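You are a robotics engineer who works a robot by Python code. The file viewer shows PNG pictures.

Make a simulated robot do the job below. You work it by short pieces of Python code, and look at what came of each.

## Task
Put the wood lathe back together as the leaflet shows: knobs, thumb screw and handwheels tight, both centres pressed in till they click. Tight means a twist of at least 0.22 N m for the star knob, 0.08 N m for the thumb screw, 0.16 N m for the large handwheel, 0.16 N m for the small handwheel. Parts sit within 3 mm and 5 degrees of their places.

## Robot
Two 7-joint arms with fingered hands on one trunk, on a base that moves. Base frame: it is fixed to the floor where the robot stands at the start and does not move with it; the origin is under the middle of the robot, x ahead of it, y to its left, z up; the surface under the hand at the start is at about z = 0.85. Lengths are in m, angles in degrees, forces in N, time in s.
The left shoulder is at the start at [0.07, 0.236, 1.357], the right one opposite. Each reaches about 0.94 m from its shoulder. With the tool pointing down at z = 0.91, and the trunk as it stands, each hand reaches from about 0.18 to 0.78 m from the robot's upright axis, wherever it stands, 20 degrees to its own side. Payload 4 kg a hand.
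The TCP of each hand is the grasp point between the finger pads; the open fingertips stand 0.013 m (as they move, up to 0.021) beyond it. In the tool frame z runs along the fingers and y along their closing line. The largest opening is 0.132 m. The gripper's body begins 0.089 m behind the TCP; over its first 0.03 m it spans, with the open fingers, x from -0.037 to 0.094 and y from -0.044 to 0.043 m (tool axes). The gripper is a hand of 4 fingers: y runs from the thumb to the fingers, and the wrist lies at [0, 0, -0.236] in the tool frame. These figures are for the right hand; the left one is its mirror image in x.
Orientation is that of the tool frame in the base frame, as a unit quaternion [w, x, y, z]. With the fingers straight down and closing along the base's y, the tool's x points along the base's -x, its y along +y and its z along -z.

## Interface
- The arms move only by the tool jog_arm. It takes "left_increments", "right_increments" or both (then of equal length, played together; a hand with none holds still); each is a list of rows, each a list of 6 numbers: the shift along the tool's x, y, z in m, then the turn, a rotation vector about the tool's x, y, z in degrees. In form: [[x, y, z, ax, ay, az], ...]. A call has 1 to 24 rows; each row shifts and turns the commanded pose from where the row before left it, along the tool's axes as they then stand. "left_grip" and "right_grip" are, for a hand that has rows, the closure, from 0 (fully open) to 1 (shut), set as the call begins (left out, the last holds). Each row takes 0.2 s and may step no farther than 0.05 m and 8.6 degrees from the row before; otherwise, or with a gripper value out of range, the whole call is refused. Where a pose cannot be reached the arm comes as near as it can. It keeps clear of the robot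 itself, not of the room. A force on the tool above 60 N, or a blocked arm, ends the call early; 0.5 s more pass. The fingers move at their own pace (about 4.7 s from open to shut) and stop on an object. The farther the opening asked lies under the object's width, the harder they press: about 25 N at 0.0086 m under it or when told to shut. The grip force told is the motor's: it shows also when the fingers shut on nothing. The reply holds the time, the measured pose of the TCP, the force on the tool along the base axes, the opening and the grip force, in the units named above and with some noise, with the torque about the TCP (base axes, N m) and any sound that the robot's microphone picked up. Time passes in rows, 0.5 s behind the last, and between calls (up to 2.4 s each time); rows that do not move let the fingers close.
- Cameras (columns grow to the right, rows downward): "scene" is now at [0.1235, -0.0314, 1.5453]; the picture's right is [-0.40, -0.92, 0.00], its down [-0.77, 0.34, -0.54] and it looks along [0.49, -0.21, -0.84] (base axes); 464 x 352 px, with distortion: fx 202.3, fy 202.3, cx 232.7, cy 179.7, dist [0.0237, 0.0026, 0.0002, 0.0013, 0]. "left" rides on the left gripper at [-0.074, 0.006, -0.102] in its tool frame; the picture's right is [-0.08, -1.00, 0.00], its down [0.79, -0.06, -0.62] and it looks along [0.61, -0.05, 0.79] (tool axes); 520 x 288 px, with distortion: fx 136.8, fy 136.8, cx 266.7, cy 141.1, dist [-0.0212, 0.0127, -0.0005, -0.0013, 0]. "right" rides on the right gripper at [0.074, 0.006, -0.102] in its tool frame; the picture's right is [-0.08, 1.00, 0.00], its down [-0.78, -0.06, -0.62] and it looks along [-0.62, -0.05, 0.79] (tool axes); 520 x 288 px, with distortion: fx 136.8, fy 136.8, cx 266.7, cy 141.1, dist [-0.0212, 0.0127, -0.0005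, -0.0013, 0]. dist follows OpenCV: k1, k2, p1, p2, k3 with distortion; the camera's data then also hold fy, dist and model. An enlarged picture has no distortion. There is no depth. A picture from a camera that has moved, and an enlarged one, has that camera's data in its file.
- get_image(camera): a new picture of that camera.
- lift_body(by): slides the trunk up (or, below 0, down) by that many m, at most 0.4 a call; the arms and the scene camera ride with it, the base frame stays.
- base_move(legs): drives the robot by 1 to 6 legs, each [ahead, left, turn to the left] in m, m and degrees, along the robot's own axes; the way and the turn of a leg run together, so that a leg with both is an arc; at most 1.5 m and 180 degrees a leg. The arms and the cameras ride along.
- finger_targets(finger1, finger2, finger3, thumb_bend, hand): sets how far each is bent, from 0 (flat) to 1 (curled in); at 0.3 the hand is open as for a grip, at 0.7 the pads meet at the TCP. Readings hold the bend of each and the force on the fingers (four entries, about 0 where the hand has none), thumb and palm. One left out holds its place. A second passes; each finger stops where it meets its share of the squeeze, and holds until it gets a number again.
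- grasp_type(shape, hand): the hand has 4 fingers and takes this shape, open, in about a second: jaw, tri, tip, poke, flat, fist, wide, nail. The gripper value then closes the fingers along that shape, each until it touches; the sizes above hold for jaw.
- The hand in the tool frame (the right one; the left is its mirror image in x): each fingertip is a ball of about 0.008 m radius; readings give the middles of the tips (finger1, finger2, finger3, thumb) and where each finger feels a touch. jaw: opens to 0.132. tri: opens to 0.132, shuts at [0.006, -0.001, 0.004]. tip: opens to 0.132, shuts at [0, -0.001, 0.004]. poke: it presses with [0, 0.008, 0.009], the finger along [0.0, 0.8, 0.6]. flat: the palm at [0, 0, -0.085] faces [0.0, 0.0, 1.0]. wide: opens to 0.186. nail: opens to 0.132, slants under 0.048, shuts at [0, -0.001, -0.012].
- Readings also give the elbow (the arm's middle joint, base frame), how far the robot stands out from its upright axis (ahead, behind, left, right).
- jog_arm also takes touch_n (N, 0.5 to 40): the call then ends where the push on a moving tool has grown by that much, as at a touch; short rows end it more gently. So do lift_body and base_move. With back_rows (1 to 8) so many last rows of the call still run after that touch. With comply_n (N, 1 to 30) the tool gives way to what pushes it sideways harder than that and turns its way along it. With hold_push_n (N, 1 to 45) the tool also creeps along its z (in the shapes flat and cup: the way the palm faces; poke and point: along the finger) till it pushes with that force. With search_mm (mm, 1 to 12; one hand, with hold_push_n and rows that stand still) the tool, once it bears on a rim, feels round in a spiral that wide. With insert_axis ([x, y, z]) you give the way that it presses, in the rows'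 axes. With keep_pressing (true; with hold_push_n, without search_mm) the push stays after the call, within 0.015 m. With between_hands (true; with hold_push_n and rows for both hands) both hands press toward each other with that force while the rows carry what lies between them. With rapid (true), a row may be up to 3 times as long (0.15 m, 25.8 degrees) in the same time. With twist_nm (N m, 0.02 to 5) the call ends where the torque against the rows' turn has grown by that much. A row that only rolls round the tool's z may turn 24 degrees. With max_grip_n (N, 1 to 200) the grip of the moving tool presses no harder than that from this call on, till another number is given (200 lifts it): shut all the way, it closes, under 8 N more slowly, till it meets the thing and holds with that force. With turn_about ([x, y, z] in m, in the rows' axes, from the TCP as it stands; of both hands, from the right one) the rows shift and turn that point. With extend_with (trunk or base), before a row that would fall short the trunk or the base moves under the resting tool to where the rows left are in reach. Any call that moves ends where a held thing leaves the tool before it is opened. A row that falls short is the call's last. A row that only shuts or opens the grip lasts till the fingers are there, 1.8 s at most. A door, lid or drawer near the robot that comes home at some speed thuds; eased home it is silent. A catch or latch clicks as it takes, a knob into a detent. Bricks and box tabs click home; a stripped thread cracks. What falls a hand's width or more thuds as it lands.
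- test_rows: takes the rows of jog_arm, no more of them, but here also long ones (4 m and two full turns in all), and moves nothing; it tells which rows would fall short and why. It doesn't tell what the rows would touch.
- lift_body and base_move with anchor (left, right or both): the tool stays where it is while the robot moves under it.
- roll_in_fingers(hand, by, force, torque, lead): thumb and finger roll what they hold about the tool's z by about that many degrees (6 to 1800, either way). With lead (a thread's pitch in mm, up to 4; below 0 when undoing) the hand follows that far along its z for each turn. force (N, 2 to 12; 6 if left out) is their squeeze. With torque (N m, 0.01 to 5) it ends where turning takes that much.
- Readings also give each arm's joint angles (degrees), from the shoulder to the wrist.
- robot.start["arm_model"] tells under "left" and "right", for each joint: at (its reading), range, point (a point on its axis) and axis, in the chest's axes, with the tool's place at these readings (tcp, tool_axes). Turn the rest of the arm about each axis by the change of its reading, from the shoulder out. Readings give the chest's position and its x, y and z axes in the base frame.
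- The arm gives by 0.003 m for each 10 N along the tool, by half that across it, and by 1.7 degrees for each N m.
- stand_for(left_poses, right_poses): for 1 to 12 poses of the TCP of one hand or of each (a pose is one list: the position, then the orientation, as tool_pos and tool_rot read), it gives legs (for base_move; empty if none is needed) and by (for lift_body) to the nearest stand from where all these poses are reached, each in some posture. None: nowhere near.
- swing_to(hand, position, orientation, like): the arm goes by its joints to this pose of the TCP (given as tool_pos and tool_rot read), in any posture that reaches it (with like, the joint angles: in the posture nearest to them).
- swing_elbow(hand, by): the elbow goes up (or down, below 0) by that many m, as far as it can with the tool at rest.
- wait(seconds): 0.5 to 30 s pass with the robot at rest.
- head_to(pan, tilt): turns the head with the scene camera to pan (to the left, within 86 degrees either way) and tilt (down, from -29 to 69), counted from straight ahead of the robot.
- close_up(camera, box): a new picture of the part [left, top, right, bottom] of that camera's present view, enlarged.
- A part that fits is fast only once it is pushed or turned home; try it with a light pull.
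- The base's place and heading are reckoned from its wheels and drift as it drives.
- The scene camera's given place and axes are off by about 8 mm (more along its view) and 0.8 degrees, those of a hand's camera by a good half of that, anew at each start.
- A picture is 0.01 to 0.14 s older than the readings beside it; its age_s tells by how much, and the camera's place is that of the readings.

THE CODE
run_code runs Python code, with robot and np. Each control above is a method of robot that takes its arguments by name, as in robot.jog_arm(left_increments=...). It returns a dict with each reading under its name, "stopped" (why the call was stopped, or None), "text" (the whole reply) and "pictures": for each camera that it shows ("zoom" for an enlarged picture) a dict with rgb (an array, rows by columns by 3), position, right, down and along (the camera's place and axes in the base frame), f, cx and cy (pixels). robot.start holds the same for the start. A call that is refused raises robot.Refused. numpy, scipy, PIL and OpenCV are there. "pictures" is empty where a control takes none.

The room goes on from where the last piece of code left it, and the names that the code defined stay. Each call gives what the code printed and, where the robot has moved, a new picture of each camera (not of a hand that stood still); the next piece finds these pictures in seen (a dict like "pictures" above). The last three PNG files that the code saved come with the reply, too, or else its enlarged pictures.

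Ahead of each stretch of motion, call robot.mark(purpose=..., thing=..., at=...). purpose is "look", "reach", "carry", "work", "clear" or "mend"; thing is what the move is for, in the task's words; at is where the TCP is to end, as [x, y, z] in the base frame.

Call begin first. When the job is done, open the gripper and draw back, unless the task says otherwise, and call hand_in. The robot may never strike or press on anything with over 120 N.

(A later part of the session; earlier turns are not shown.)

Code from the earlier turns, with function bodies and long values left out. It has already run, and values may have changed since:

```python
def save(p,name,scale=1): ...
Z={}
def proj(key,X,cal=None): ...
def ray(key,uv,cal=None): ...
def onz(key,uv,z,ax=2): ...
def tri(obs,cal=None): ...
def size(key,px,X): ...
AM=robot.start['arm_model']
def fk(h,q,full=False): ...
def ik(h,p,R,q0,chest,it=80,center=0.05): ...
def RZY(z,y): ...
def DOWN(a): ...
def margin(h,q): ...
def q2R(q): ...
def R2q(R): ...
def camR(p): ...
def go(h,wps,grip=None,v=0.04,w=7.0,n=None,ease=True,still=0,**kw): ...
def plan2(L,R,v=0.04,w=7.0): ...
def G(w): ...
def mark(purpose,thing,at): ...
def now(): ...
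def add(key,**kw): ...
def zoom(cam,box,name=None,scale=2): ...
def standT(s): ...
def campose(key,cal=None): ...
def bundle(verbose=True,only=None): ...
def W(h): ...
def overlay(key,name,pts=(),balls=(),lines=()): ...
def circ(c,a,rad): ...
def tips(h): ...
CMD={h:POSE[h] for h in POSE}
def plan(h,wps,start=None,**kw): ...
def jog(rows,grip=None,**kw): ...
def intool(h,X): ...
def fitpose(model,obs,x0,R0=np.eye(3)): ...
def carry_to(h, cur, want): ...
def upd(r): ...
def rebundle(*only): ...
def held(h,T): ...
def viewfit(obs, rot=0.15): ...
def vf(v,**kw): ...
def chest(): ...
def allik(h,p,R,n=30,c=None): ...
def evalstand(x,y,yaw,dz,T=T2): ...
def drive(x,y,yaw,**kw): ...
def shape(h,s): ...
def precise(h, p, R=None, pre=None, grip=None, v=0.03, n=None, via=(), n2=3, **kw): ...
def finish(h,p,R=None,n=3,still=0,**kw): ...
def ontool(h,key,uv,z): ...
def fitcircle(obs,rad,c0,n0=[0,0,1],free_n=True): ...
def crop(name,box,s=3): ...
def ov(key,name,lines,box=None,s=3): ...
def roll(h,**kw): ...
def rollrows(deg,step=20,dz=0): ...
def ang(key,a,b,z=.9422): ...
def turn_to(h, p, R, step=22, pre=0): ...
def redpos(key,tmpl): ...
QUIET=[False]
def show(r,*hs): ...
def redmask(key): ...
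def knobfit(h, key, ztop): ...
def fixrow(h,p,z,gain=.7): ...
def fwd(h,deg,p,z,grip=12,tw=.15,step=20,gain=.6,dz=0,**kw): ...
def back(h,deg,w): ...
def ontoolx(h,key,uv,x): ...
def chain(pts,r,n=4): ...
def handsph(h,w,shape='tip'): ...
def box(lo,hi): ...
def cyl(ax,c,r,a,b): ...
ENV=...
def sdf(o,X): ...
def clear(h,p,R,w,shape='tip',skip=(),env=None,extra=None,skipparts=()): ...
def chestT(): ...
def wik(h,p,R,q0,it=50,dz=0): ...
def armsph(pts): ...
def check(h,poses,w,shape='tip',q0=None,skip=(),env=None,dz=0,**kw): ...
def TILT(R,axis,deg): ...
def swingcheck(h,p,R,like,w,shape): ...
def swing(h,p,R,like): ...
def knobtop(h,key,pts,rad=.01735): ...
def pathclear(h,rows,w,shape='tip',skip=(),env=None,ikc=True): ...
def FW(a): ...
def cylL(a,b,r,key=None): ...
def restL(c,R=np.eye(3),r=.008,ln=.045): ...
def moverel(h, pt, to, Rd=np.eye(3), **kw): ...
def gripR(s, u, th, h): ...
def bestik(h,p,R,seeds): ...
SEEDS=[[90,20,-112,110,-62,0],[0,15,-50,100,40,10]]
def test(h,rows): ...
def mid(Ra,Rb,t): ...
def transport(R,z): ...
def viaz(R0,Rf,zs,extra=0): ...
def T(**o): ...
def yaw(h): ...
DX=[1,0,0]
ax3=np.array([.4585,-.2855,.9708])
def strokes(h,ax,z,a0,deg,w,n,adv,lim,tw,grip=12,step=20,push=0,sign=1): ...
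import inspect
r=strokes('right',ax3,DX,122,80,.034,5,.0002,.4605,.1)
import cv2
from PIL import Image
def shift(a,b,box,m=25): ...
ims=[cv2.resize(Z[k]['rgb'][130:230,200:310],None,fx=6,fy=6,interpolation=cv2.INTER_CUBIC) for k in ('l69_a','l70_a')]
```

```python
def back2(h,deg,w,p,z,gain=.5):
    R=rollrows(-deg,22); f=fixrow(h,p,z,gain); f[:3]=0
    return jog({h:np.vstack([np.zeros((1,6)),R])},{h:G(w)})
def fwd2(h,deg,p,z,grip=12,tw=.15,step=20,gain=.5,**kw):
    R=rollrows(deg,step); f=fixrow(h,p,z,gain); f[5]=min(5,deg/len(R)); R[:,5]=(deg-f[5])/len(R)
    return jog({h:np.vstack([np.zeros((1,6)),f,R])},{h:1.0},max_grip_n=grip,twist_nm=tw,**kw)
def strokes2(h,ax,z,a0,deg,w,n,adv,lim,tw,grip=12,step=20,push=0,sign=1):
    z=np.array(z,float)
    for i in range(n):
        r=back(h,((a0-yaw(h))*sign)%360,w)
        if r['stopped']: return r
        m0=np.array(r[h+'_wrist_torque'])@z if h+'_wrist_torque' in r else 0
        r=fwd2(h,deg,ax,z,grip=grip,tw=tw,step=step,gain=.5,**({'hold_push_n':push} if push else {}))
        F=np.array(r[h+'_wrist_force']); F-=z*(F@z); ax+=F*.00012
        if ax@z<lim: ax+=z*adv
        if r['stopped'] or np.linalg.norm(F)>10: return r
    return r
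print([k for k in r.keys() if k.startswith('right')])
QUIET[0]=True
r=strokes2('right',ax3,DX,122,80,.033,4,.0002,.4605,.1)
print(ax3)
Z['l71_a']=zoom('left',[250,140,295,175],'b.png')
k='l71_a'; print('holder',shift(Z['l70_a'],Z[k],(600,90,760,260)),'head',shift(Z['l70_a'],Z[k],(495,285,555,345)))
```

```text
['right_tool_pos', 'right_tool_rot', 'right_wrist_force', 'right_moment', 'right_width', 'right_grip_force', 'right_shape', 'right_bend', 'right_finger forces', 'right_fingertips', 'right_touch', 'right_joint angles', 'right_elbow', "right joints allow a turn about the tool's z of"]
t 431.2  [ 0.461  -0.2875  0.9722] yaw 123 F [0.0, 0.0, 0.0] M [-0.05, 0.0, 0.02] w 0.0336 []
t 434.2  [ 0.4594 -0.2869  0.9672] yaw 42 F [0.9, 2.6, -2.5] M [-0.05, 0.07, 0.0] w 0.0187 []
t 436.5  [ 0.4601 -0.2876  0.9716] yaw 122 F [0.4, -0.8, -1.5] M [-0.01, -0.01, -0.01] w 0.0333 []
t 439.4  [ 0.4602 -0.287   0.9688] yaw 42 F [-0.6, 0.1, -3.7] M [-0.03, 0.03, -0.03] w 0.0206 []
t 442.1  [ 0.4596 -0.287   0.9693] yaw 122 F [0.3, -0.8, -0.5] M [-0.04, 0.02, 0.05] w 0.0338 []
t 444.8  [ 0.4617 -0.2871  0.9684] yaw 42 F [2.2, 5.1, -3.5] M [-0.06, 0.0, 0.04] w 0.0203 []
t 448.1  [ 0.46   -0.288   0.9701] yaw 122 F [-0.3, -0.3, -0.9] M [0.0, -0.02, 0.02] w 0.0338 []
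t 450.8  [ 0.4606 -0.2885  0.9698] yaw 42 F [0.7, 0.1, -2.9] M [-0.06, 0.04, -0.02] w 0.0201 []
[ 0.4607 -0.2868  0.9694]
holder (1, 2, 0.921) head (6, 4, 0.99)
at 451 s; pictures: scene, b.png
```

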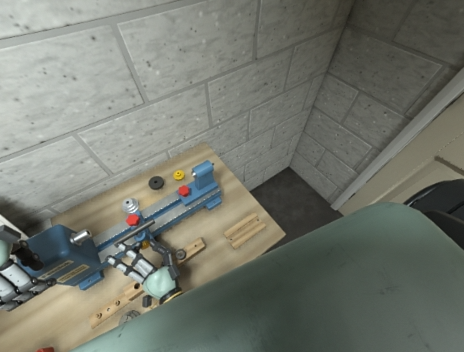

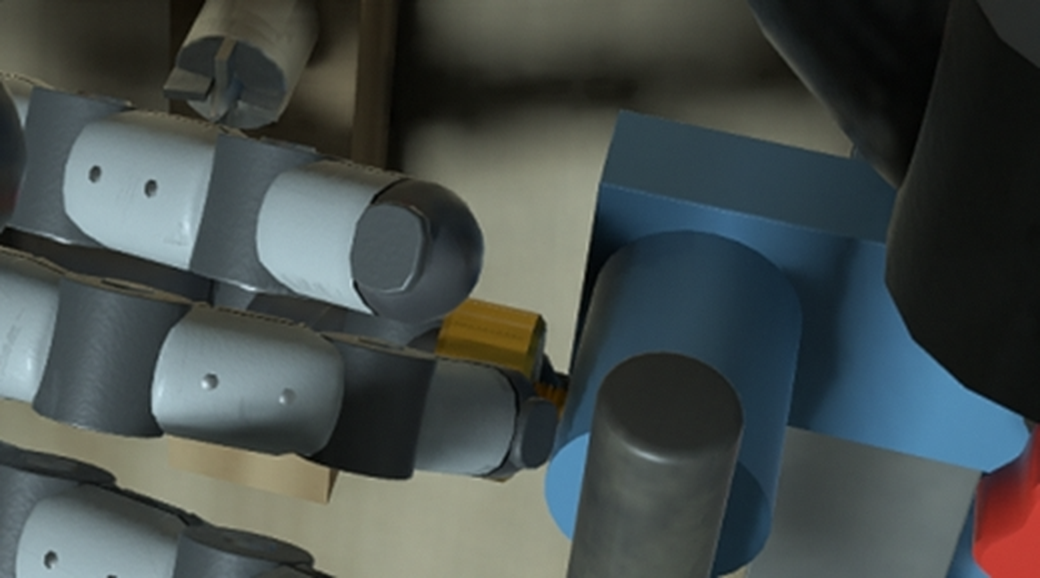

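```python
ax3[2]=0.9692
r=strokes2('right',ax3,DX,123,82,.033,6,.0002,.4605,.1)
print(ax3, r['stopped'])
Z['l72_a']=zoom('left',[250,140,295,175],'b.png')
k='l72_a'; print('holder',shift(Z['l70_a'],Z[k],(600,90,760,260)),'head',shift(Z['l70_a'],Z[k],(495,285,555,345)))
```

```text
t 453.1  [ 0.4625 -0.2875  0.9701] yaw 123 F [-0.6, -0.6, -0.7] M [-0.03, -0.01, 0.03] w 0.0338 []
t 455.9  [ 0.462  -0.287   0.9683] yaw 41 F [2.5, 0.4, 0.0] M [-0.03, -0.01, 0.0] w 0.0203 []
t 458.2  [ 0.4604 -0.2879  0.9705] yaw 123 F [0.8, 0.7, -0.1] M [-0.01, 0.02, -0.02] w 0.0333 []
t 461.1  [ 0.4619 -0.2855  0.968 ] yaw 41 F [-0.2, 2.6, -2.1] M [-0.03, 0.06, -0.01] w 0.0201 []
t 463.4  [ 0.4608 -0.286   0.9687] yaw 123 F [0.2, 0.4, -0.3] M [-0.01, -0.01, -0.03] w 0.0362 []
t 466.1  [ 0.4602 -0.2845  0.9695] yaw 41 F [2.3, 4.7, 0.0] M [-0.02, -0.01, 0.03] w 0.0202 []
t 468.8  [ 0.459  -0.2869  0.9698] yaw 123 F [-0.3, -0.3, 0.2] M [0.02, 0.01, 0.02] w 0.0326 []
t 471.5  [ 0.4619 -0.2852  0.9678] yaw 41 F [-0.6, 1.6, -0.4] M [-0.05, 0.04, 0.03] w 0.0203 []
t 474.1  [ 0.4612 -0.2856  0.9693] yaw 123 F [-0.2, -0.3, 0.4] M [0.03, 0.04, -0.01] w 0.0332 []
t 476.8  [ 0.4614 -0.286   0.9669] yaw 41 F [3.8, 3.5, -0.2] M [-0.02, 0.01, 0.05] w 0.0207 []
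t 479.5  [ 0.4615 -0.286   0.9687] yaw 123 F [-0.1, 0.2, 0.2] M [-0.02, -0.05, -0.01] w 0.0334 []
t 482.2  [ 0.4609 -0.2843  0.967 ] yaw 41 F [3.2, 3.2, -0.4] M [-0.01, 0.06, 0.03] w 0.0192 []
[ 0.4607 -0.2849  0.9688] None
holder (2, 3, 0.786) head (16, 7, 0.903)
at 482 s; pictures: scene, b.png
```

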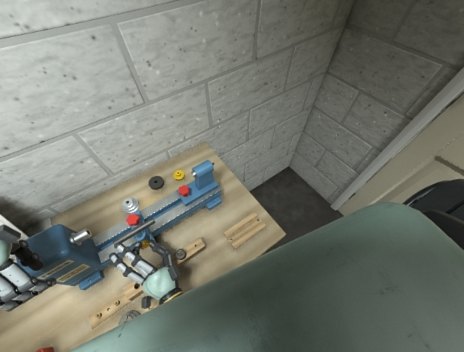

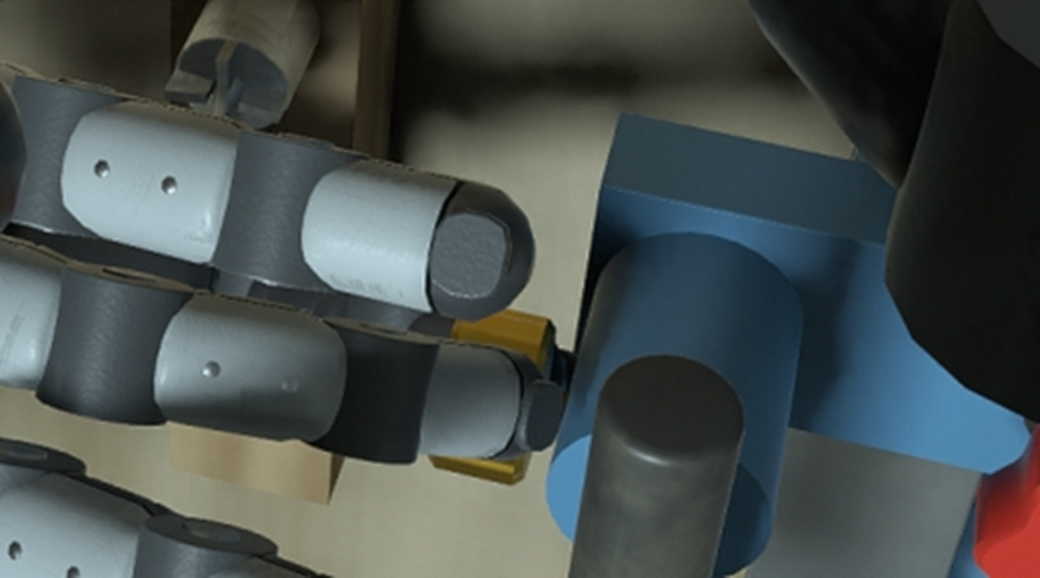

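```python
print(r['right_fingertips'],r['right_touch'],r['right_bend'],r['right_finger forces'])
```

```text
[[0.0237, 0.0786, 0.0035], [0.0007, 0.0193, 0.005], [-0.0233, 0.0862, 0.0014], [0.0005, -0.0169, 0.0044]] [None, [-0.001, 0.0138, 0.0053], None, [0.0, -0.0105, 0.0034]] [0.26, 0.63, 0.18, 0.65] [0.0, 10.8, 0.0, 0.0, 12.2, 0.0]
at 482 s; pictures: none, as the robot has not moved
```

```python
ax3[1:]=[-0.2858,0.9693]
r=strokes2('right',ax3,DX,123,82,.033,5,.0002,.4605,.1)
print(ax3, r['stopped'])
Z['l73_a']=zoom('left',[250,140,295,175],'b.png')
k='l73_a'; print('holder',shift(Z['l70_a'],Z[k],(600,90,760,260)),'head',shift(Z['l70_a'],Z[k],(495,285,555,345),m=40))
```

```text
t 485.2  [ 0.4609 -0.2863  0.9695] yaw 123 F [-0.5, 0.2, 0.4] M [-0.02, 0.01, -0.01] w 0.0338 []
t 487.9  [ 0.4603 -0.2855  0.9683] yaw 41 F [3.0, 1.2, 0.3] M [-0.07, -0.01, 0.07] w 0.0197 []
t 490.2  [ 0.4602 -0.2859  0.9685] yaw 124 F [-0.5, 0.5, 0.7] M [0.01, -0.05, 0.02] w 0.0334 []
t 492.6 stopped in row 4 (right hand): the torque grew by the amount asked; th [ 0.4602 -0.285   0.9694] yaw 101 F [2.5, 1.5, 0.2] M [0.05, 0.01, 0.02] w 0.0204 []
[ 0.4607 -0.2855  0.9694] stopped in row 4 (right hand): the torque grew by the amount asked; the commanded pose is now the measured one
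holder (0, 3, 0.607) head (12, 27, 0.518)
at 493 s; pictures: scene, right, b.png
```

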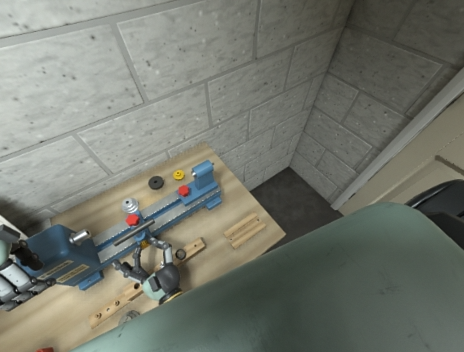

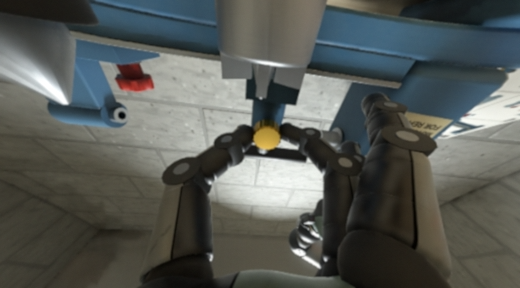

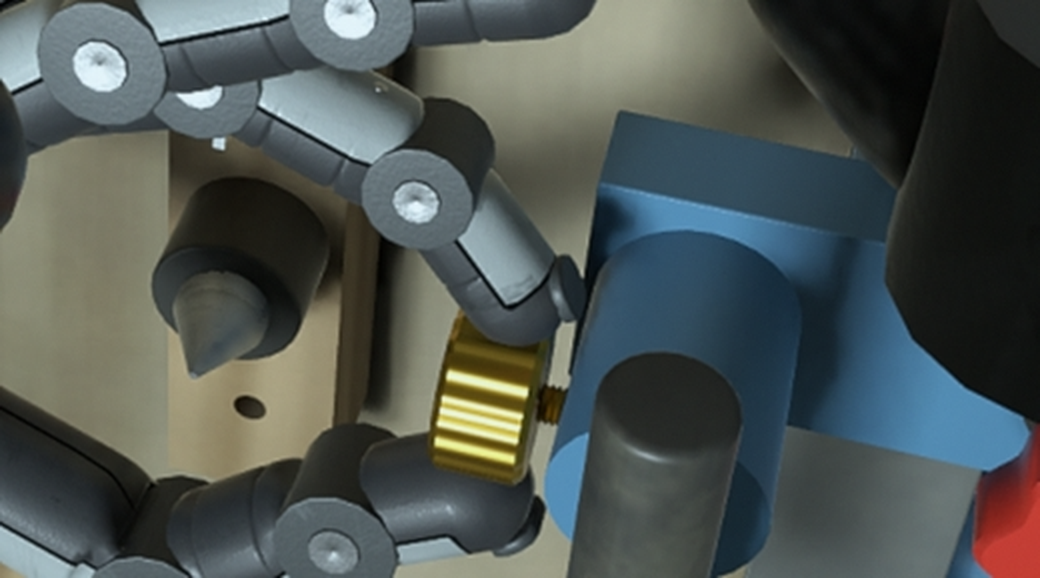

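```python
QUIET[0]=False
r=jog({'right':np.vstack([np.zeros((1,6)),rollrows(50,3)])},{'right':1.0},max_grip_n=20,twist_nm=.16)
print(yaw('right'))
r=robot.wait(seconds=1.0); upd(r); print(r['right_moment'],r['right_wrist_force'])
```

```text
t 495.2 stopped: stopped in row 7 (right hand): the torque grew by the amount asked; the commanded pose is now the measured one
  * right_touch [None, [0.0002, 0.0134, 0.0047], None, [-0.0009, -0.011, 0.0031]]
  * right joints allow a turn about the tool's z of [50.0, -80.0]
  * stopped in row 7 (right hand) the torque grew by the amount asked; the commanded pose is now the measured one
  right pos [ 0.461  -0.2851  0.9692] cmd-pos [0. 0. 0.] z [ 1.     -0.0001 -0.0014] y [0.0002 0.998  0.0637]
   F [0.4, 0.5, 0.2] M [-0.12, 0.01, 0.01] w 0.0194 gf 20.0 ff [0.0, 17.7, 0.0, 0.1, 18.2, 0.0] q [-16.9, -1.5, -73.0, 93.0, 59.4, 14.7, -94.0]
86.34895483179187
[-0.13, 0.05, 0.04] [0.9, -1.1, -0.1]
at 496 s; pictures: scene, right
```

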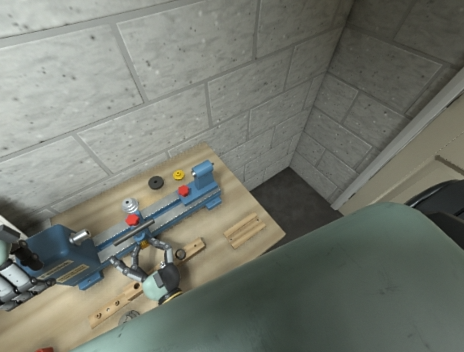

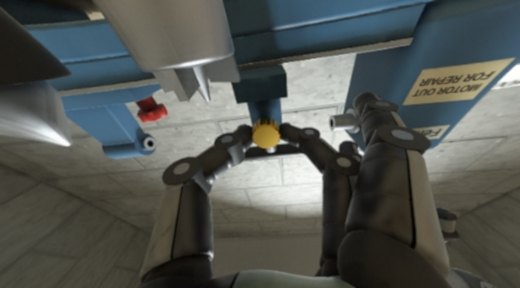

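```python
ms=[]
for i in range(4):
    q=robot.get_image(camera='right'); 
    if 'right_moment' in q: ms.append(q['right_moment'])
print(ms, list(q.keys()))
```

```text
[] ['stopped', 'text', 'taken', 'pictures']
at 496 s; pictures: none, as the robot has not moved
```

```python
r=jog({'right':np.vstack([rollrows(3,1.5),np.zeros((3,6))])})
print(yaw('right'))
r=robot.wait(seconds=.5); upd(r); print(r['right_moment'],r['right_wrist_force'], r['text'][-300:])
Z['s74_a']=zoom('scene',[100,205,180,266],'c.png')
```

```text
t 497.2 stopped: None
  * right_mean force [0.54, -1.26, 0.02]
  * right_touch [None, [0.0004, 0.0134, 0.0048], None, [0.0, -0.0111, 0.0035]]
  * right joints allow a turn about the tool's z of [50.0, -90.0]
  right pos [ 0.4607 -0.286   0.9706] cmd-pos [ 0.2  0.9 -1.3] z [ 1.      0.0014 -0.0019] y [-0.0012  0.9937  0.1123]
   F [1.5, -1.3, 0.5] M [-0.21, 0.02, 0.04] w 0.0193 gf 20.0 ff [0.0, 17.5, 0.0, 0.1, 19.1, 0.0] q [-17.2, -1.6, -72.6, 93.2, 58.9, 14.8, -91.6]
83.54996423064443
[-0.22, 0.02, 0.02] [0.9, -2.1, 0.3] 0226]
trunk travel left (down, up): [-0.836, 0.104]
robot x, y, heading: [0.0785, -0.3482, -12.2]
stands out: [0.45, 0.288, 0.619, 0.296]
chest position: [0.0805, -0.3496, 1.3567]
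chest axes: [[0.9783, -0.2072, -0.0016], [0.2072, 0.9783, -0.0016], [0.0019, 0.0012, 1.0]]
head pan, tilt: [-23.6, 57.5]
at 498 s; pictures: scene, c.png
```

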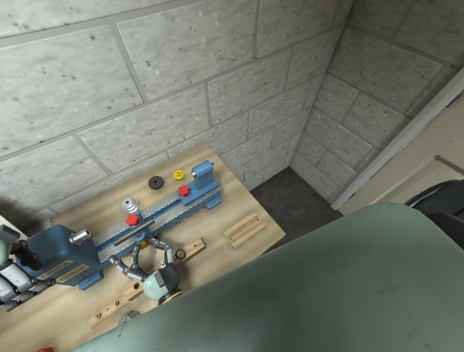

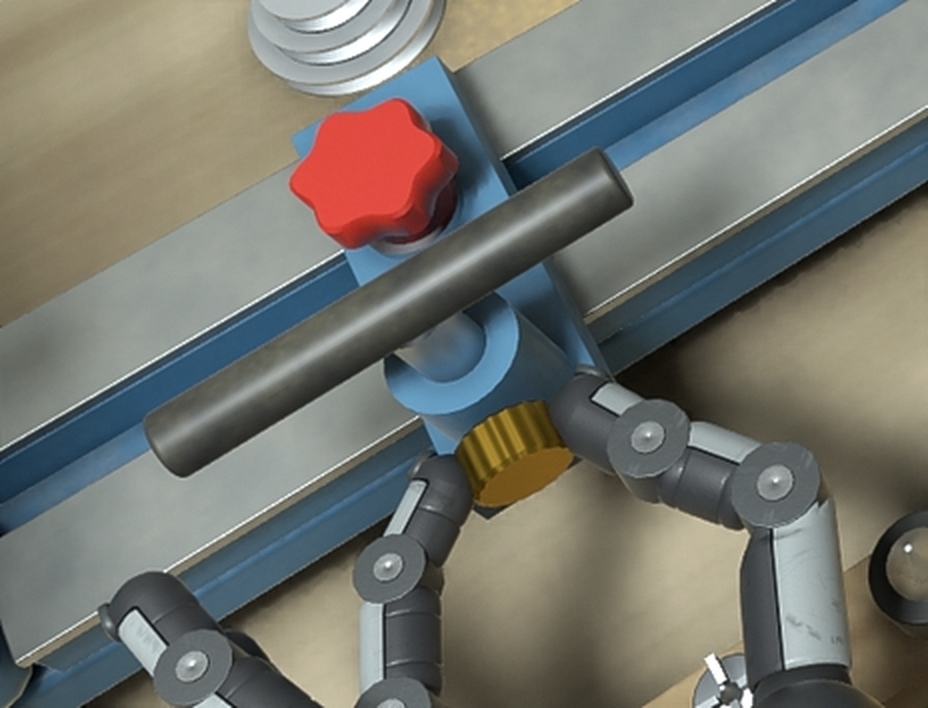

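```python
a=onz('s74_a',(168,440),1.014); b=onz('s74_a',(612,178),1.014); print(a,b,np.degrees(np.arctan2((b-a)[0],-(b-a)[1])))
ENV['tscrew']=cyl(0,[-.2845,.970],.0122,.455,.478)
for k,v in ENV.items(): print(k,v)
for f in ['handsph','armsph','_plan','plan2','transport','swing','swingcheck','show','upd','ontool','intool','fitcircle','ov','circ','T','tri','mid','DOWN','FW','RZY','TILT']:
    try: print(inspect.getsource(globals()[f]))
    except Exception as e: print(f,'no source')
print(SEEDS); print(AM['left']['range'],AM['right']['range'])
```

```text
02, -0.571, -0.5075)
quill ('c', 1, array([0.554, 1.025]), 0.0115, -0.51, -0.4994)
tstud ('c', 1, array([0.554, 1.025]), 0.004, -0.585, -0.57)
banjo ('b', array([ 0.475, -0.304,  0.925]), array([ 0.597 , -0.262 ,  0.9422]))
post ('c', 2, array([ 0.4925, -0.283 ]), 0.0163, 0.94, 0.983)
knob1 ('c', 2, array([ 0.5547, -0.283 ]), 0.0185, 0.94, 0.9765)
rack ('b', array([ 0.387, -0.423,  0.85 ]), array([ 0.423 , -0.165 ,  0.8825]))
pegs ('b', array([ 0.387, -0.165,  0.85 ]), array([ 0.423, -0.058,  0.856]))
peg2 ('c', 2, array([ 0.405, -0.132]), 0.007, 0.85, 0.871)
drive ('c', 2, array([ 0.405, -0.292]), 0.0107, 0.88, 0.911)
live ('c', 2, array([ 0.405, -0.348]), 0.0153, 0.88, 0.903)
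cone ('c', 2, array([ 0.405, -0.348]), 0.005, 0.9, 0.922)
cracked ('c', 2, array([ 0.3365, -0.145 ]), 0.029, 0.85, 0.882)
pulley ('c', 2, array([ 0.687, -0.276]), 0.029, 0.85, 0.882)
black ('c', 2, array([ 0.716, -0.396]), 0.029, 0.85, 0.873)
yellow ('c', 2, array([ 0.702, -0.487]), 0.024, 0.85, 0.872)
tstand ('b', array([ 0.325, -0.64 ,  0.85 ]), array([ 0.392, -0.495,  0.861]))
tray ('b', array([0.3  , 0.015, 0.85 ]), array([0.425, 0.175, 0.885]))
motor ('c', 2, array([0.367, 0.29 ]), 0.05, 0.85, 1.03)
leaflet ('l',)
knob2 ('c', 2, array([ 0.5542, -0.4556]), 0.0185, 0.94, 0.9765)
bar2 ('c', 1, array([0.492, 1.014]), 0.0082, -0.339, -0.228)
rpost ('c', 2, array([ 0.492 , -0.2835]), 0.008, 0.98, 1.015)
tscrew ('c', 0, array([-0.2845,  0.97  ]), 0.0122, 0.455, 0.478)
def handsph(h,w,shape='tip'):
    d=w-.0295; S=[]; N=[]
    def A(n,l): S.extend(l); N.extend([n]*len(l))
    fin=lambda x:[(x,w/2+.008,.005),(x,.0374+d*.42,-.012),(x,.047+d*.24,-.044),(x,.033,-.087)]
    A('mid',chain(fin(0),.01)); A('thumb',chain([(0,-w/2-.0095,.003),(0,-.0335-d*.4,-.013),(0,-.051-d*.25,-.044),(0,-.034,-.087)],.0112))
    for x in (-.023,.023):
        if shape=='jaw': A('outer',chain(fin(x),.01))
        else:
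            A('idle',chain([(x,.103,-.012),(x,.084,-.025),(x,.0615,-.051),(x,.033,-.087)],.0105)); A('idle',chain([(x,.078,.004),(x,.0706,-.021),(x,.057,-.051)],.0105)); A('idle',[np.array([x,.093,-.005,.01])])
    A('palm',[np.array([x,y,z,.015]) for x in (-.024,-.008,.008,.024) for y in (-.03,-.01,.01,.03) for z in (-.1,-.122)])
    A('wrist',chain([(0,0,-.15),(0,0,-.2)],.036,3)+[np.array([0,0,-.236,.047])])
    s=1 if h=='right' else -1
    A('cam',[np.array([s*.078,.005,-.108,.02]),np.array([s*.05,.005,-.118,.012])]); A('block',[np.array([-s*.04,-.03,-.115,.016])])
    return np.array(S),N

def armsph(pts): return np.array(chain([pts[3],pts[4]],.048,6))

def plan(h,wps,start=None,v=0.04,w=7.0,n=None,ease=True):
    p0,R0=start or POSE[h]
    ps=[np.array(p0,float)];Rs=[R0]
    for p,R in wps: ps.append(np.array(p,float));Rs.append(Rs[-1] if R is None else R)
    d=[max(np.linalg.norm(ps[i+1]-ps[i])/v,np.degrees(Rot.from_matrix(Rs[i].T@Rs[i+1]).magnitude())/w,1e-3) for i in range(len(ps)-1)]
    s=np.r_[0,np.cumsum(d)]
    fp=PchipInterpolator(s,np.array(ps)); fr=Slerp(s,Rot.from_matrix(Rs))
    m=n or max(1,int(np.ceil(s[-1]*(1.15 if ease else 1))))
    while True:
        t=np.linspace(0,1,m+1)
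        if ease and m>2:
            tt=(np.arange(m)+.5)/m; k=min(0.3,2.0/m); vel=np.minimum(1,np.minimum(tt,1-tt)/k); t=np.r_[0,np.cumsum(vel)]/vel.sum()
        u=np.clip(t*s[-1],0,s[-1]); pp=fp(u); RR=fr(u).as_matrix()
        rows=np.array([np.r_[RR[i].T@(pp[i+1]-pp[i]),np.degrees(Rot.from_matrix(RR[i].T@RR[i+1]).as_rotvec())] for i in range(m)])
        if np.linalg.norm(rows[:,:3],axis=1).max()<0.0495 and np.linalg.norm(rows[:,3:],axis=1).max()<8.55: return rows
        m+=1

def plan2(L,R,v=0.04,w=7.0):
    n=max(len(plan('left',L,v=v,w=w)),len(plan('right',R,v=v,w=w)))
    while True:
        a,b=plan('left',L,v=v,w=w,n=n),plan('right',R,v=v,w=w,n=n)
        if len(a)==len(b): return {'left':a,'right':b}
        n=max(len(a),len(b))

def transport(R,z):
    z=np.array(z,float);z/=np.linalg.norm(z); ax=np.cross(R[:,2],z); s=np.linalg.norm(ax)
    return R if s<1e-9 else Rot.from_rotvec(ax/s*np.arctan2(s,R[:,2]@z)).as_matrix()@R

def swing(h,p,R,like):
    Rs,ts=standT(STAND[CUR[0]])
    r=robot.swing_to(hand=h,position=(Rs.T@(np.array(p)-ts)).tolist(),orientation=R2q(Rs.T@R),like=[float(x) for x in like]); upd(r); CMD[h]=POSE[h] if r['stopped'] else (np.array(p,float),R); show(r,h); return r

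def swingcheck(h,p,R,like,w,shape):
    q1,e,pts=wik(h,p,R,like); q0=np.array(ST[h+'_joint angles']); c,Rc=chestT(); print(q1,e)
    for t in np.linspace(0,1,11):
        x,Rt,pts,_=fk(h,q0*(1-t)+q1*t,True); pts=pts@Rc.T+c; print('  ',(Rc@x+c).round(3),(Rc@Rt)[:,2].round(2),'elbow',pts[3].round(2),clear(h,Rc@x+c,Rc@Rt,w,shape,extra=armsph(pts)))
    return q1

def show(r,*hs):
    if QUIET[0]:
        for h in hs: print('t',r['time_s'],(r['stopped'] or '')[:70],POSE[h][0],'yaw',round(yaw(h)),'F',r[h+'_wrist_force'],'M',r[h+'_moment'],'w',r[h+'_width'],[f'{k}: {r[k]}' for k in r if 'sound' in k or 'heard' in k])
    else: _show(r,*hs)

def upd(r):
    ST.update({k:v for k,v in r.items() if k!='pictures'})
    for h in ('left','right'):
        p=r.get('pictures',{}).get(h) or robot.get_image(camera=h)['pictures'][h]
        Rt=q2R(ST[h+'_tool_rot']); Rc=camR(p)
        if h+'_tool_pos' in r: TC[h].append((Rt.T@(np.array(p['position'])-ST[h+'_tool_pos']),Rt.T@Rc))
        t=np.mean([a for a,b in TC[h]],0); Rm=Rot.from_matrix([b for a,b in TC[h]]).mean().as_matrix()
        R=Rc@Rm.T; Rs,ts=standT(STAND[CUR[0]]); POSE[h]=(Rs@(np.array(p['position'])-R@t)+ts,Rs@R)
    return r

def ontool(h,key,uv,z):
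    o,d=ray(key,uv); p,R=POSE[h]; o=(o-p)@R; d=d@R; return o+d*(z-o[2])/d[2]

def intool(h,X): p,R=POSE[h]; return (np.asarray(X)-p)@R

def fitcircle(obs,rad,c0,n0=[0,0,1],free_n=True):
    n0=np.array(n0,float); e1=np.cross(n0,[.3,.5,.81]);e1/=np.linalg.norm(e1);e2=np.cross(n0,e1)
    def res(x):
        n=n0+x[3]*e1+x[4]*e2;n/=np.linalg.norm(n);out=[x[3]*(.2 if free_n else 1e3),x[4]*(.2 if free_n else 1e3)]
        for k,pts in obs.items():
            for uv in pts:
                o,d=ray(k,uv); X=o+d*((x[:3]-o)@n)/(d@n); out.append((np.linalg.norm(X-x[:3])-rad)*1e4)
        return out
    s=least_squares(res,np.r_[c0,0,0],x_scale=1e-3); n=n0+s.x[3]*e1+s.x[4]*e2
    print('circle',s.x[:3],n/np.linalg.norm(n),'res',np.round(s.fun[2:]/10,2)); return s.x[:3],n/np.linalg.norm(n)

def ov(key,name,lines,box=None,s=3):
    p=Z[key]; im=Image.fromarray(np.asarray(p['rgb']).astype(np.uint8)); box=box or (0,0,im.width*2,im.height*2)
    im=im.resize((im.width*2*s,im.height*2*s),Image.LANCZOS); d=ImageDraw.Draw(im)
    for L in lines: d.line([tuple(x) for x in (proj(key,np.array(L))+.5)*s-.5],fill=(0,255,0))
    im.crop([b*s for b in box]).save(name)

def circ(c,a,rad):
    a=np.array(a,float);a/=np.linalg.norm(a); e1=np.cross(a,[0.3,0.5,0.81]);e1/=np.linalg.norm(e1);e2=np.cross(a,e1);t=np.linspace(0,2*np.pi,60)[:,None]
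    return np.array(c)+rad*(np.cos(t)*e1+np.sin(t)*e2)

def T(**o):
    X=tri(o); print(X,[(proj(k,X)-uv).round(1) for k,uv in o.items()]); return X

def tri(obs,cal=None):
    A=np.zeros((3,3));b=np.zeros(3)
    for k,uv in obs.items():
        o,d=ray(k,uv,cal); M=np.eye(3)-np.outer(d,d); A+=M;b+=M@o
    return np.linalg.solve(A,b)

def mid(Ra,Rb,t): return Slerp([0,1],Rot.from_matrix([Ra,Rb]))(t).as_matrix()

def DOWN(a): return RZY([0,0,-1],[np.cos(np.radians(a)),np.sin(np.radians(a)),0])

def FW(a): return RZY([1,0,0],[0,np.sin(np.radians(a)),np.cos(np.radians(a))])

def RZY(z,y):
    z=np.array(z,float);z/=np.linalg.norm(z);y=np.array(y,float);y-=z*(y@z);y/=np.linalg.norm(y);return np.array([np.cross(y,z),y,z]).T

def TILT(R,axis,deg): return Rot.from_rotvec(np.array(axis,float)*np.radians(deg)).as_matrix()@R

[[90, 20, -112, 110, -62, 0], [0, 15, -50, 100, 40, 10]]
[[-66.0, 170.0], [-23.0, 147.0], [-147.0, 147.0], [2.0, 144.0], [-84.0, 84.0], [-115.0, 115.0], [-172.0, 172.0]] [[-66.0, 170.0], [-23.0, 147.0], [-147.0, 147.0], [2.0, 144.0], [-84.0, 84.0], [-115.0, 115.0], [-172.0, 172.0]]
at 498 s; pictures: none, as the robot has not moved
```

```python
print('rest',a,b,np.degrees(np.arctan2((b-a)[0],-(b-a)[1])))
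print(list(ENV)[:12]); print({k:ENV[k] for k in list(ENV)[:9]})
def U(phi): return np.array([np.cos(np.radians(phi)),np.sin(np.radians(phi)),0])
def UP(psi): return np.array([np.sin(np.radians(psi)),0,-np.cos(np.radians(psi))])
def tcp(g,R): return np.array(g)-R@[0,0,.004]
gl=np.array([0.4048,-0.348,0.8945]); gd=np.array([0.4048,-0.2925,0.8965])
print('LEFT pick live')
for th in (-20,-28):
  for phi in (60,80,100,120,140):
    R=gripR([0,0,-1],U(phi),th,'left'); p=tcp(gl,R); m,q,pts=bestik('left',p,R,SEEDS)
    print(th,phi,round(m),None if q is None else q.round(0),[clear('left',p,R,.044,s,('live','cone'),extra=None if pts is None else armsph(pts)) for s in ('jaw','tip')])
print('LEFT insert live')
for th in (-20,-28):
  for psi in (-45,-30,-15,0,15,30):
    R=gripR([0,-1,0],UP(psi),th,'left'); out=[]
    for y in (-.44,-.4874):
        p=tcp([.5537,y,1.0249],R); m,q,pts=bestik('left',p,R,SEEDS)
        out.append((round(m),None if q is None else q.round(0),[clear('left',p,R,.03,s,('quill',),extra=None if pts is None else armsph(pts)) for s in ('jaw',)]))
    print(th,psi,out)
```

```text
rest [ 0.4925 -0.2309  1.014 ] [ 0.4921 -0.3379  1.014 ] -0.24161869814866277
['table', 'wall', 'bed', 'head', 'footL', 'footR', 'nose', 'collar', 'hstud', 'tbase', 'tcol', 'barrel']
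{'table': ('b', array([ 0.265, -0.68 ,  0.8  ]), array([0.811, 0.405, 0.85 ])), 'wall': ('b', array([ 0.811, -2.   ,  0.   ]), array([1., 2., 3.])), 'bed': ('b', array([ 0.509, -0.573,  0.85 ]), array([ 0.599, -0.05 ,  0.925])), 'head': ('b', array([ 0.511, -0.149,  0.85 ]), array([ 0.598, -0.054,  1.062])), 'footL': ('b', array([ 0.492, -0.122,  0.85 ]), array([ 0.616, -0.064,  0.876])), 'footR': ('b', array([ 0.492, -0.561,  0.85 ]), array([ 0.616, -0.503,  0.876])), 'nose': ('c', 1, array([0.5547, 1.025 ]), 0.0115, -0.1865, -0.149), 'collar': ('c', 1, array([0.5547, 1.025 ]), 0.018, -0.156, -0.044), 'hstud': ('c', 1, array([0.5547, 1.025 ]), 0.006, -0.05, -0.03)}
LEFT pick live
-20 60 10 [  94.  -10. -127.  115.  -74.   -7.   15.] [(0.0037, 'mid', 'rack'), (0.0037, 'mid', 'rack')]
-20 80 11 [  93.   -7. -126.  111.  -73.    0.   27.] [(0.0058, 'outer', 'rack'), (0.0061, 'mid', 'rack')]
-20 100 13 [  93.   -3. -125.  108.  -71.    5.   40.] [(-0.0013, 'outer', 'rack'), (0.0062, 'mid', 'rack')]
-20 120 14 [  91.    2. -123.  106.  -70.    9.   53.] [(-0.0068, 'outer', 'rack'), (0.0039, 'mid', 'rack')]
-20 140 15 [  89.    8. -120.  106.  -69.   10.   67.] [(-0.0068, 'outer', 'rack'), (0.0012, 'mid', 'rack')]
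-28 60 5 [  93.  -18. -129.  110.  -78.   -1.   18.] [(0.0037, 'mid', 'rack'), (0.0037, 'mid', 'rack')]
-28 80 8 [  93.  -15. -128.  104.  -76.    7.   27.] [(0.0052, 'outer', 'rack'), (0.0061, 'mid', 'rack')]
-28 100 10 [  92.  -10. -127.  100.  -74.   14.   38.] [(-0.0017, 'outer', 'rack'), (0.0062, 'mid', 'rack')]
-28 120 12 [  91.   -4. -126.   98.  -72.   19.   50.] [(-0.0097, 'outer', 'rack'), (0.0039, 'mid', 'rack')]
-28 140 14 [  89.    4. -123.   98.  -70.   20.   63.] [(-0.0097, 'outer', 'rack'), (0.0013, 'mid', 'rack')]
LEFT insert live
-20 -45 [(44, array([ 42.,  47., -61.,  97., -40.,  32.,  -6.]), [(0.0068, 'cam', 'bar2')]), (44, array([ 43.,  40., -61.,  94., -40.,  27.,  -5.]), [(0.0051, 'thumb', 'tcol')])]
-20 -30 [(42, array([ 43.,  50., -65., 102., -34.,  25., -16.]), [(0.0057, 'cam', 'knob1')]), (44, array([ 44.,  43., -65., 100., -35.,  21., -15.]), [(0.006, 'outer', 'barrel')])]
-20 -15 [(38, array([ 33.,  48., -51., 106., -40.,  16., -32.]), [(-0.0009, 'cam', 'knob1')]), (40, array([ 35.,  41., -53., 104., -41.,  11., -32.]), [(0.0061, 'outer', 'barrel')])]
-20 0 [(33, array([ 29.,  49., -50., 111., -36.,  10., -45.]), [(-0.0047, 'cam', 'knob1')]), (36, array([ 32.,  42., -52., 108., -37.,   5., -45.]), [(0.0061, 'outer', 'barrel')])]
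-20 15 [(29, array([ 26.,  51., -50., 115., -30.,   4., -59.]), [(-0.0051, 'cam', 'knob1')]), (32, array([ 29.,  44., -53., 112., -31.,  -1., -60.]), [(0.0062, 'outer', 'barrel')])]
-20 30 [(27, array([ 24.,  52., -53., 117., -21.,   1., -75.]), [(-0.0018, 'cam', 'knob1')]), (29, array([ 27.,  45., -55., 115., -22.,  -4., -76.]), [(0.0059, 'mid', 'tcol')])]
-28 -45 [(39, array([ 52.,  45., -69.,  94., -45.,  34.,  -5.]), [(0.0185, 'cam', 'bar2')]), (39, array([ 52.,  39., -69.,  91., -45.,  30.,  -4.]), [(0.0033, 'outer', 'barrel')])]
-28 -30 [(43, array([ 52.,  48., -70., 101., -41.,  24., -13.]), [(0.0174, 'cam', 'knob1')]), (43, array([ 52.,  42., -70.,  98., -41.,  20., -12.]), [(0.0034, 'outer', 'barrel')])]
-28 -15 [(37, array([ 41.,  48., -56., 107., -46.,  12., -27.]), [(0.0144, 'cam', 'knob1')]), (39, array([ 52.,  44., -71., 105., -37.,  10., -22.]), [(0.0034, 'outer', 'barrel')])]
-28 0 [(31, array([ 35.,  49., -52., 113., -42.,   2., -40.]), [(0.0123, 'cam', 'knob1')]), (33, array([ 38.,  42., -54., 111., -43.,  -2., -39.]), [(0.0035, 'outer', 'barrel')])]
-28 15 [(26, array([ 30.,  50., -50., 118., -36.,  -6., -54.]), [(0.0115, 'cam', 'knob1')]), (28, array([ 33.,  43., -53., 116., -37., -11., -54.]), [(0.0035, 'outer', 'barrel')])]
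-28 30 [(22, array([ 25.,  52., -51., 122., -26., -11., -71.]), [(0.0063, 'palm', 'bar2')]), (25, array([ 28.,  44., -54., 119., -27., -17., -72.]), [(0.0036, 'outer', 'barrel')])]
at 498 s; pictures: none, as the robot has not moved
```

```python
print('RIGHT pick drive')
for th in (20,28,36):
  for phi in (30,45,60,75,90):
    R=gripR([0,0,-1],U(phi),th,'right'); p=tcp(gd,R); m,q,pts=bestik('right',p,R,SEEDS)
    print(th,phi,round(m),None if q is None else q.round(0),[clear('right',p,R,w,'tip',('drive',),extra=None if pts is None else armsph(pts)) for w in (.035,.02)])
print('RIGHT insert drive')
for th in (20,28,36):
  for psi in (-45,-30,-15,0,15,30,45):
    R=gripR([0,1,0],UP(psi),th,'right'); out=[]
    for y in (-.245,-.2005):
        p=tcp([.5547,y,1.0249],R); m,q,pts=bestik('right',p,R,SEEDS)
        out.append((round(m),None if q is None else q.round(0),[clear('right',p,R,.021,s,('nose',),extra=None if pts is None else armsph(pts)) for s in ('tip',)]))
    print(th,psi,out)
```

```text
RIGHT pick drive
20 30 19 [ 16.   8. -81. 116.  42. -96. -90.] [(0.0018, 'thumb', 'cone'), (0.0031, 'mid', 'rack')]
20 45 21 [   2.    5.  -64.  117.   25.  -94. -106.] [(0.0031, 'mid', 'rack'), (0.0031, 'mid', 'rack')]
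20 60 21 [  71.    6. -105.  114.  -63.  -35.   27.] [(0.0037, 'mid', 'rack'), (0.0031, 'mid', 'rack')]
20 75 23 [  70.    8. -102.  112.  -61.  -28.    8.] [(0.0047, 'mid', 'rack'), (0.0031, 'mid', 'rack')]
20 90 23 [  71.    9. -102.  109.  -61.  -21.   -9.] [(0.0052, 'mid', 'rack'), (0.0031, 'mid', 'rack')]
28 30 25 [ 16.  13. -86. 119.  43. -86. -86.] [(-0.0026, 'thumb', 'cone'), (-0.0005, 'thumb', 'cone')]
28 45 23 [  -6.    8.  -58.  121.   12.  -83. -102.] [(0.0031, 'mid', 'rack'), (0.0031, 'mid', 'rack')]
28 60 25 [ 57.  16. -95. 118. -59. -45.  10.] [(0.0037, 'mid', 'rack'), (0.0031, 'mid', 'rack')]
28 75 27 [ 59.  18. -94. 115. -57. -34.  -7.] [(0.0047, 'mid', 'rack'), (0.0031, 'mid', 'rack')]
28 90 27 [ 62.  17. -95. 111. -57. -23. -21.] [(0.0052, 'mid', 'rack'), (0.0031, 'mid', 'rack')]
36 30 24 [  13.   14.  -89.  120.   58.  -74. -100.] [(-0.0067, 'thumb', 'cone'), (-0.0041, 'thumb', 'cone')]
36 45 22 [ 37.  23. -87. 122. -38. -64. -10.] [(0.0032, 'mid', 'rack'), (0.0019, 'thumb', 'cone')]
36 60 25 [ 14.  19. -57. 119. -59. -58. -34.] [(0.0038, 'mid', 'rack'), (0.0032, 'mid', 'rack')]
36 75 28 [ 38.  25. -76. 116. -56. -38. -28.] [(0.0048, 'mid', 'rack'), (0.0032, 'mid', 'rack')]
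36 90 32 [ 54.  24. -89. 112. -52. -21. -33.] [(0.0053, 'mid', 'rack'), (0.0032, 'mid', 'rack')]
RIGHT insert drive
20 -45 [(22, array([  81.,   10., -125.,   75.,   17.,   47., -149.]), [(0.0011, 'idle', 'banjo')]), (23, array([  79.,    5., -124.,   72.,   17.,   44., -147.]), [(0.0126, 'idle', 'bed')])]
20 -30 [(12, array([  86.,   10., -131.,   81.,   22.,   38., -160.]), [(0.0198, 'idle', 'banjo')]), (14, array([  84.,    5., -130.,   77.,   21.,   35., -158.]), [(0.0236, 'block', 'bar2')])]
20 -15 [(1, array([  90.,    9., -137.,   86.,   27.,   28., -171.]), [(0.0226, 'thumb', 'bar2')]), (3, array([  89.,    4., -136.,   83.,   26.,   26., -169.]), [(0.0166, 'block', 'bar2')])]
20 0 [(30, array([ 44.,  16., -59.,  87., -54.,  10., 125.]), [(0.0112, 'thumb', 'bar2')]), (31, array([ 44.,  10., -59.,  84., -53.,   7., 124.]), [(0.0112, 'thumb', 'bar2')])]
20 15 [(36, array([ 41.,  19., -60.,  93., -48.,   6., 112.]), [(-0.0014, 'thumb', 'bar2')]), (36, array([ 41.,  13., -60.,  90., -47.,   2., 111.]), [(-0.0014, 'thumb', 'bar2')])]
20 30 [(44, array([ 39.,  21., -61.,  97., -40.,   3.,  98.]), [(-0.0072, 'thumb', 'bar2')]), (38, array([ 39.,  15., -63.,  94., -39.,  -0.,  97.]), [(-0.0072, 'thumb', 'bar2')])]
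20 45 [(45, array([ 36.,  23., -64.,  99., -32.,   3.,  83.]), [(-0.0027, 'thumb', 'bar2')]), (40, array([ 37.,  17., -65.,  96., -31.,  -1.,  82.]), [(-0.0027, 'thumb', 'bar2')])]
28 -45 [(20, array([  84.,    6., -127.,   71.,   14.,   52., -147.]), [(0.0033, 'idle', 'banjo')]), (21, array([  83.,    1., -126.,   68.,   13.,   50., -146.]), [(0.0149, 'idle', 'bed')])]
28 -30 [(13, array([  90.,    7., -132.,   80.,   16.,   41., -159.]), [(0.0203, 'idle', 'banjo')]), (15, array([  89.,    2., -130.,   76.,   15.,   39., -157.]), [(0.0336, 'mid', 'collar')])]
28 -15 [(2, array([  95.,    7., -137.,   87.,   19.,   29., -170.]), [(0.025, 'thumb', 'bar2')]), (4, array([  94.,    2., -135.,   84.,   18.,   26., -168.]), [(0.0257, 'thumb', 'bar2')])]
28 0 [(28, array([ 49.,  16., -62.,  90., -56.,   5., 131.]), [(0.0156, 'thumb', 'bar2')]), (28, array([ 48.,  10., -62.,  86., -56.,   1., 130.]), [(0.0156, 'thumb', 'bar2')])]
28 15 [(34, array([ 45.,  19., -62.,  97., -50.,  -3., 118.]), [(0.0028, 'thumb', 'bar2')]), (35, array([ 44.,  13., -62.,  93., -49.,  -7., 118.]), [(0.0028, 'thumb', 'bar2')])]
28 30 [(42, array([ 41.,  22., -63., 102., -41.,  -8., 103.]), [(-0.0085, 'thumb', 'bar2')]), (38, array([ 41.,  15., -64.,  99., -40., -12., 102.]), [(-0.0085, 'thumb', 'bar2')])]
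28 45 [(40, array([ 28.,  19., -53., 104., -40., -13.,  80.]), [(-0.0081, 'thumb', 'bar2')]), (41, array([ 37.,  18., -67., 102., -28., -13.,  85.]), [(-0.0081, 'thumb', 'bar2')])]
36 -45 [(17, array([  87.,    2., -130.,   67.,   11.,   58., -146.]), [(0.0043, 'idle', 'banjo')]), (19, array([  86.,   -4., -128.,   63.,   10.,   57., -144.]), [(0.0175, 'idle', 'bed')])]
36 -30 [(14, array([  94.,    3., -133.,   78.,   10.,   44., -158.]), [(0.0216, 'idle', 'banjo')]), (16, array([  92.,   -2., -131.,   74.,    9.,   43., -156.]), [(0.0337, 'mid', 'collar')])]
36 -15 [(3, array([  99.,    4., -136.,   87.,   11.,   30., -169.]), [(0.0264, 'thumb', 'bar2')]), (6, array([  98.,   -1., -134.,   84.,   10.,   28., -166.]), [(0.0286, 'thumb', 'bar2')])]
36 0 [(25, array([ 55.,  15., -66.,  91., -59.,   0., 137.]), [(0.0184, 'thumb', 'bar2')]), (25, array([ 54.,   8., -65.,  87., -59.,  -4., 137.]), [(0.0186, 'thumb', 'bar2')])]
36 15 [(31, array([ 49.,  18., -64.,  99., -53., -11., 125.]), [(0.0069, 'thumb', 'bar2')]), (31, array([ 48.,  11., -64.,  96., -53., -15., 124.]), [(0.0069, 'thumb', 'bar2')])]
36 30 [(38, array([ 43.,  21., -65., 106., -43., -19., 109.]), [(-0.0068, 'thumb', 'bar2')]), (37, array([ 43.,  14., -65., 102., -43., -23., 108.]), [(-0.0068, 'thumb', 'bar2')])]
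36 45 [(35, array([ 25.,  17., -51., 109., -41., -26.,  80.]), [(-0.0122, 'thumb', 'bar2')]), (38, array([ 38.,  17., -69., 106., -27., -26.,  88.]), [(-0.0122, 'thumb', 'bar2')])]
at 498 s; pictures: none, as the robot has not moved
```

```python
Rp=gripR([0,0,-1],U(70),28,'right'); gd=np.array([0.4048,-0.2925,0.897]); pp=tcp(gd,Rp)
Rs=viaz(CMD['right'][1],Rp,[(.88,.42,-.2),(.55,.65,-.52)])
pre=pp+[0,0,.04]
wps=[([.448,-.287,1.0],CMD['right'][1]),([.437,-.29,1.015],Rs[0]),([.42,-.293,.995],Rs[1]),(pre,Rp)]
rows=plan('right',wps,v=.02,w=7)
print(len(rows)); pathclear('right',rows,.036,'tip',skip=('tscrew',)); test('right',rows)
```

```text
roll -34
18
clear [10, 17, 23, 23, 21, 21, 20, 21, 23, 26, 29, 29, 30, 31, 31, 30, 22, 19] (0.0108, 'mid', 'post') 
 margins [21, 21, 23, 28, 29, 24, 20, 16, 13, 12, 11, 10, 11, 13, 16, 17, 18, 21] [ 63.  16. -93. 120. -63. -35.   8.]
right every row is in reach
at 498 s; pictures: scene
```

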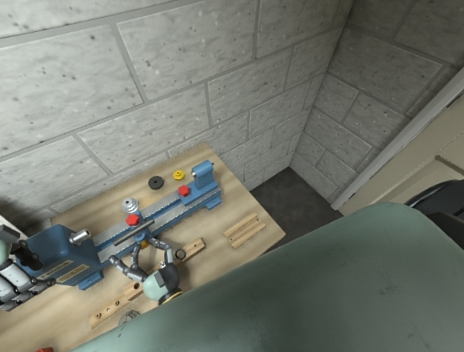

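```python
mark('reach','drive centre',pp)
r=jog({'right':np.vstack([np.zeros((1,6)),rows])},{'right':G(.036)})
Z['r75_a']=zoom('right',[215,95,315,170],'a.png')
Z['l75_a']=zoom('left',[225,115,295,175],'b.png')
Z['s75_a']=zoom('scene',[115,235,195,295],'c.png')
```

```text
t 502.9 stopped: None
  * right joints allow a turn about the tool's z of [170.0, -210.0]
  right pos [ 0.4052 -0.2951  0.9412] cmd-pos [-1.   0.9 -0.7] z [ 0.1684  0.4457 -0.8792] y [-0.9402  0.3405 -0.0075]
   F [-0.9, 0.4, 1.2] M [0.01, 0.01, 0.01] w 0.0367 gf 0.0 ff [0.0, 0.0, 0.0, 0.0, 0.0, 0.1] q [47.2, 15.2, -76.6, 120.0, -77.9, -42.3, 2.5]
at 503 s; pictures: scene, right, a.png, b.png, c.png
```

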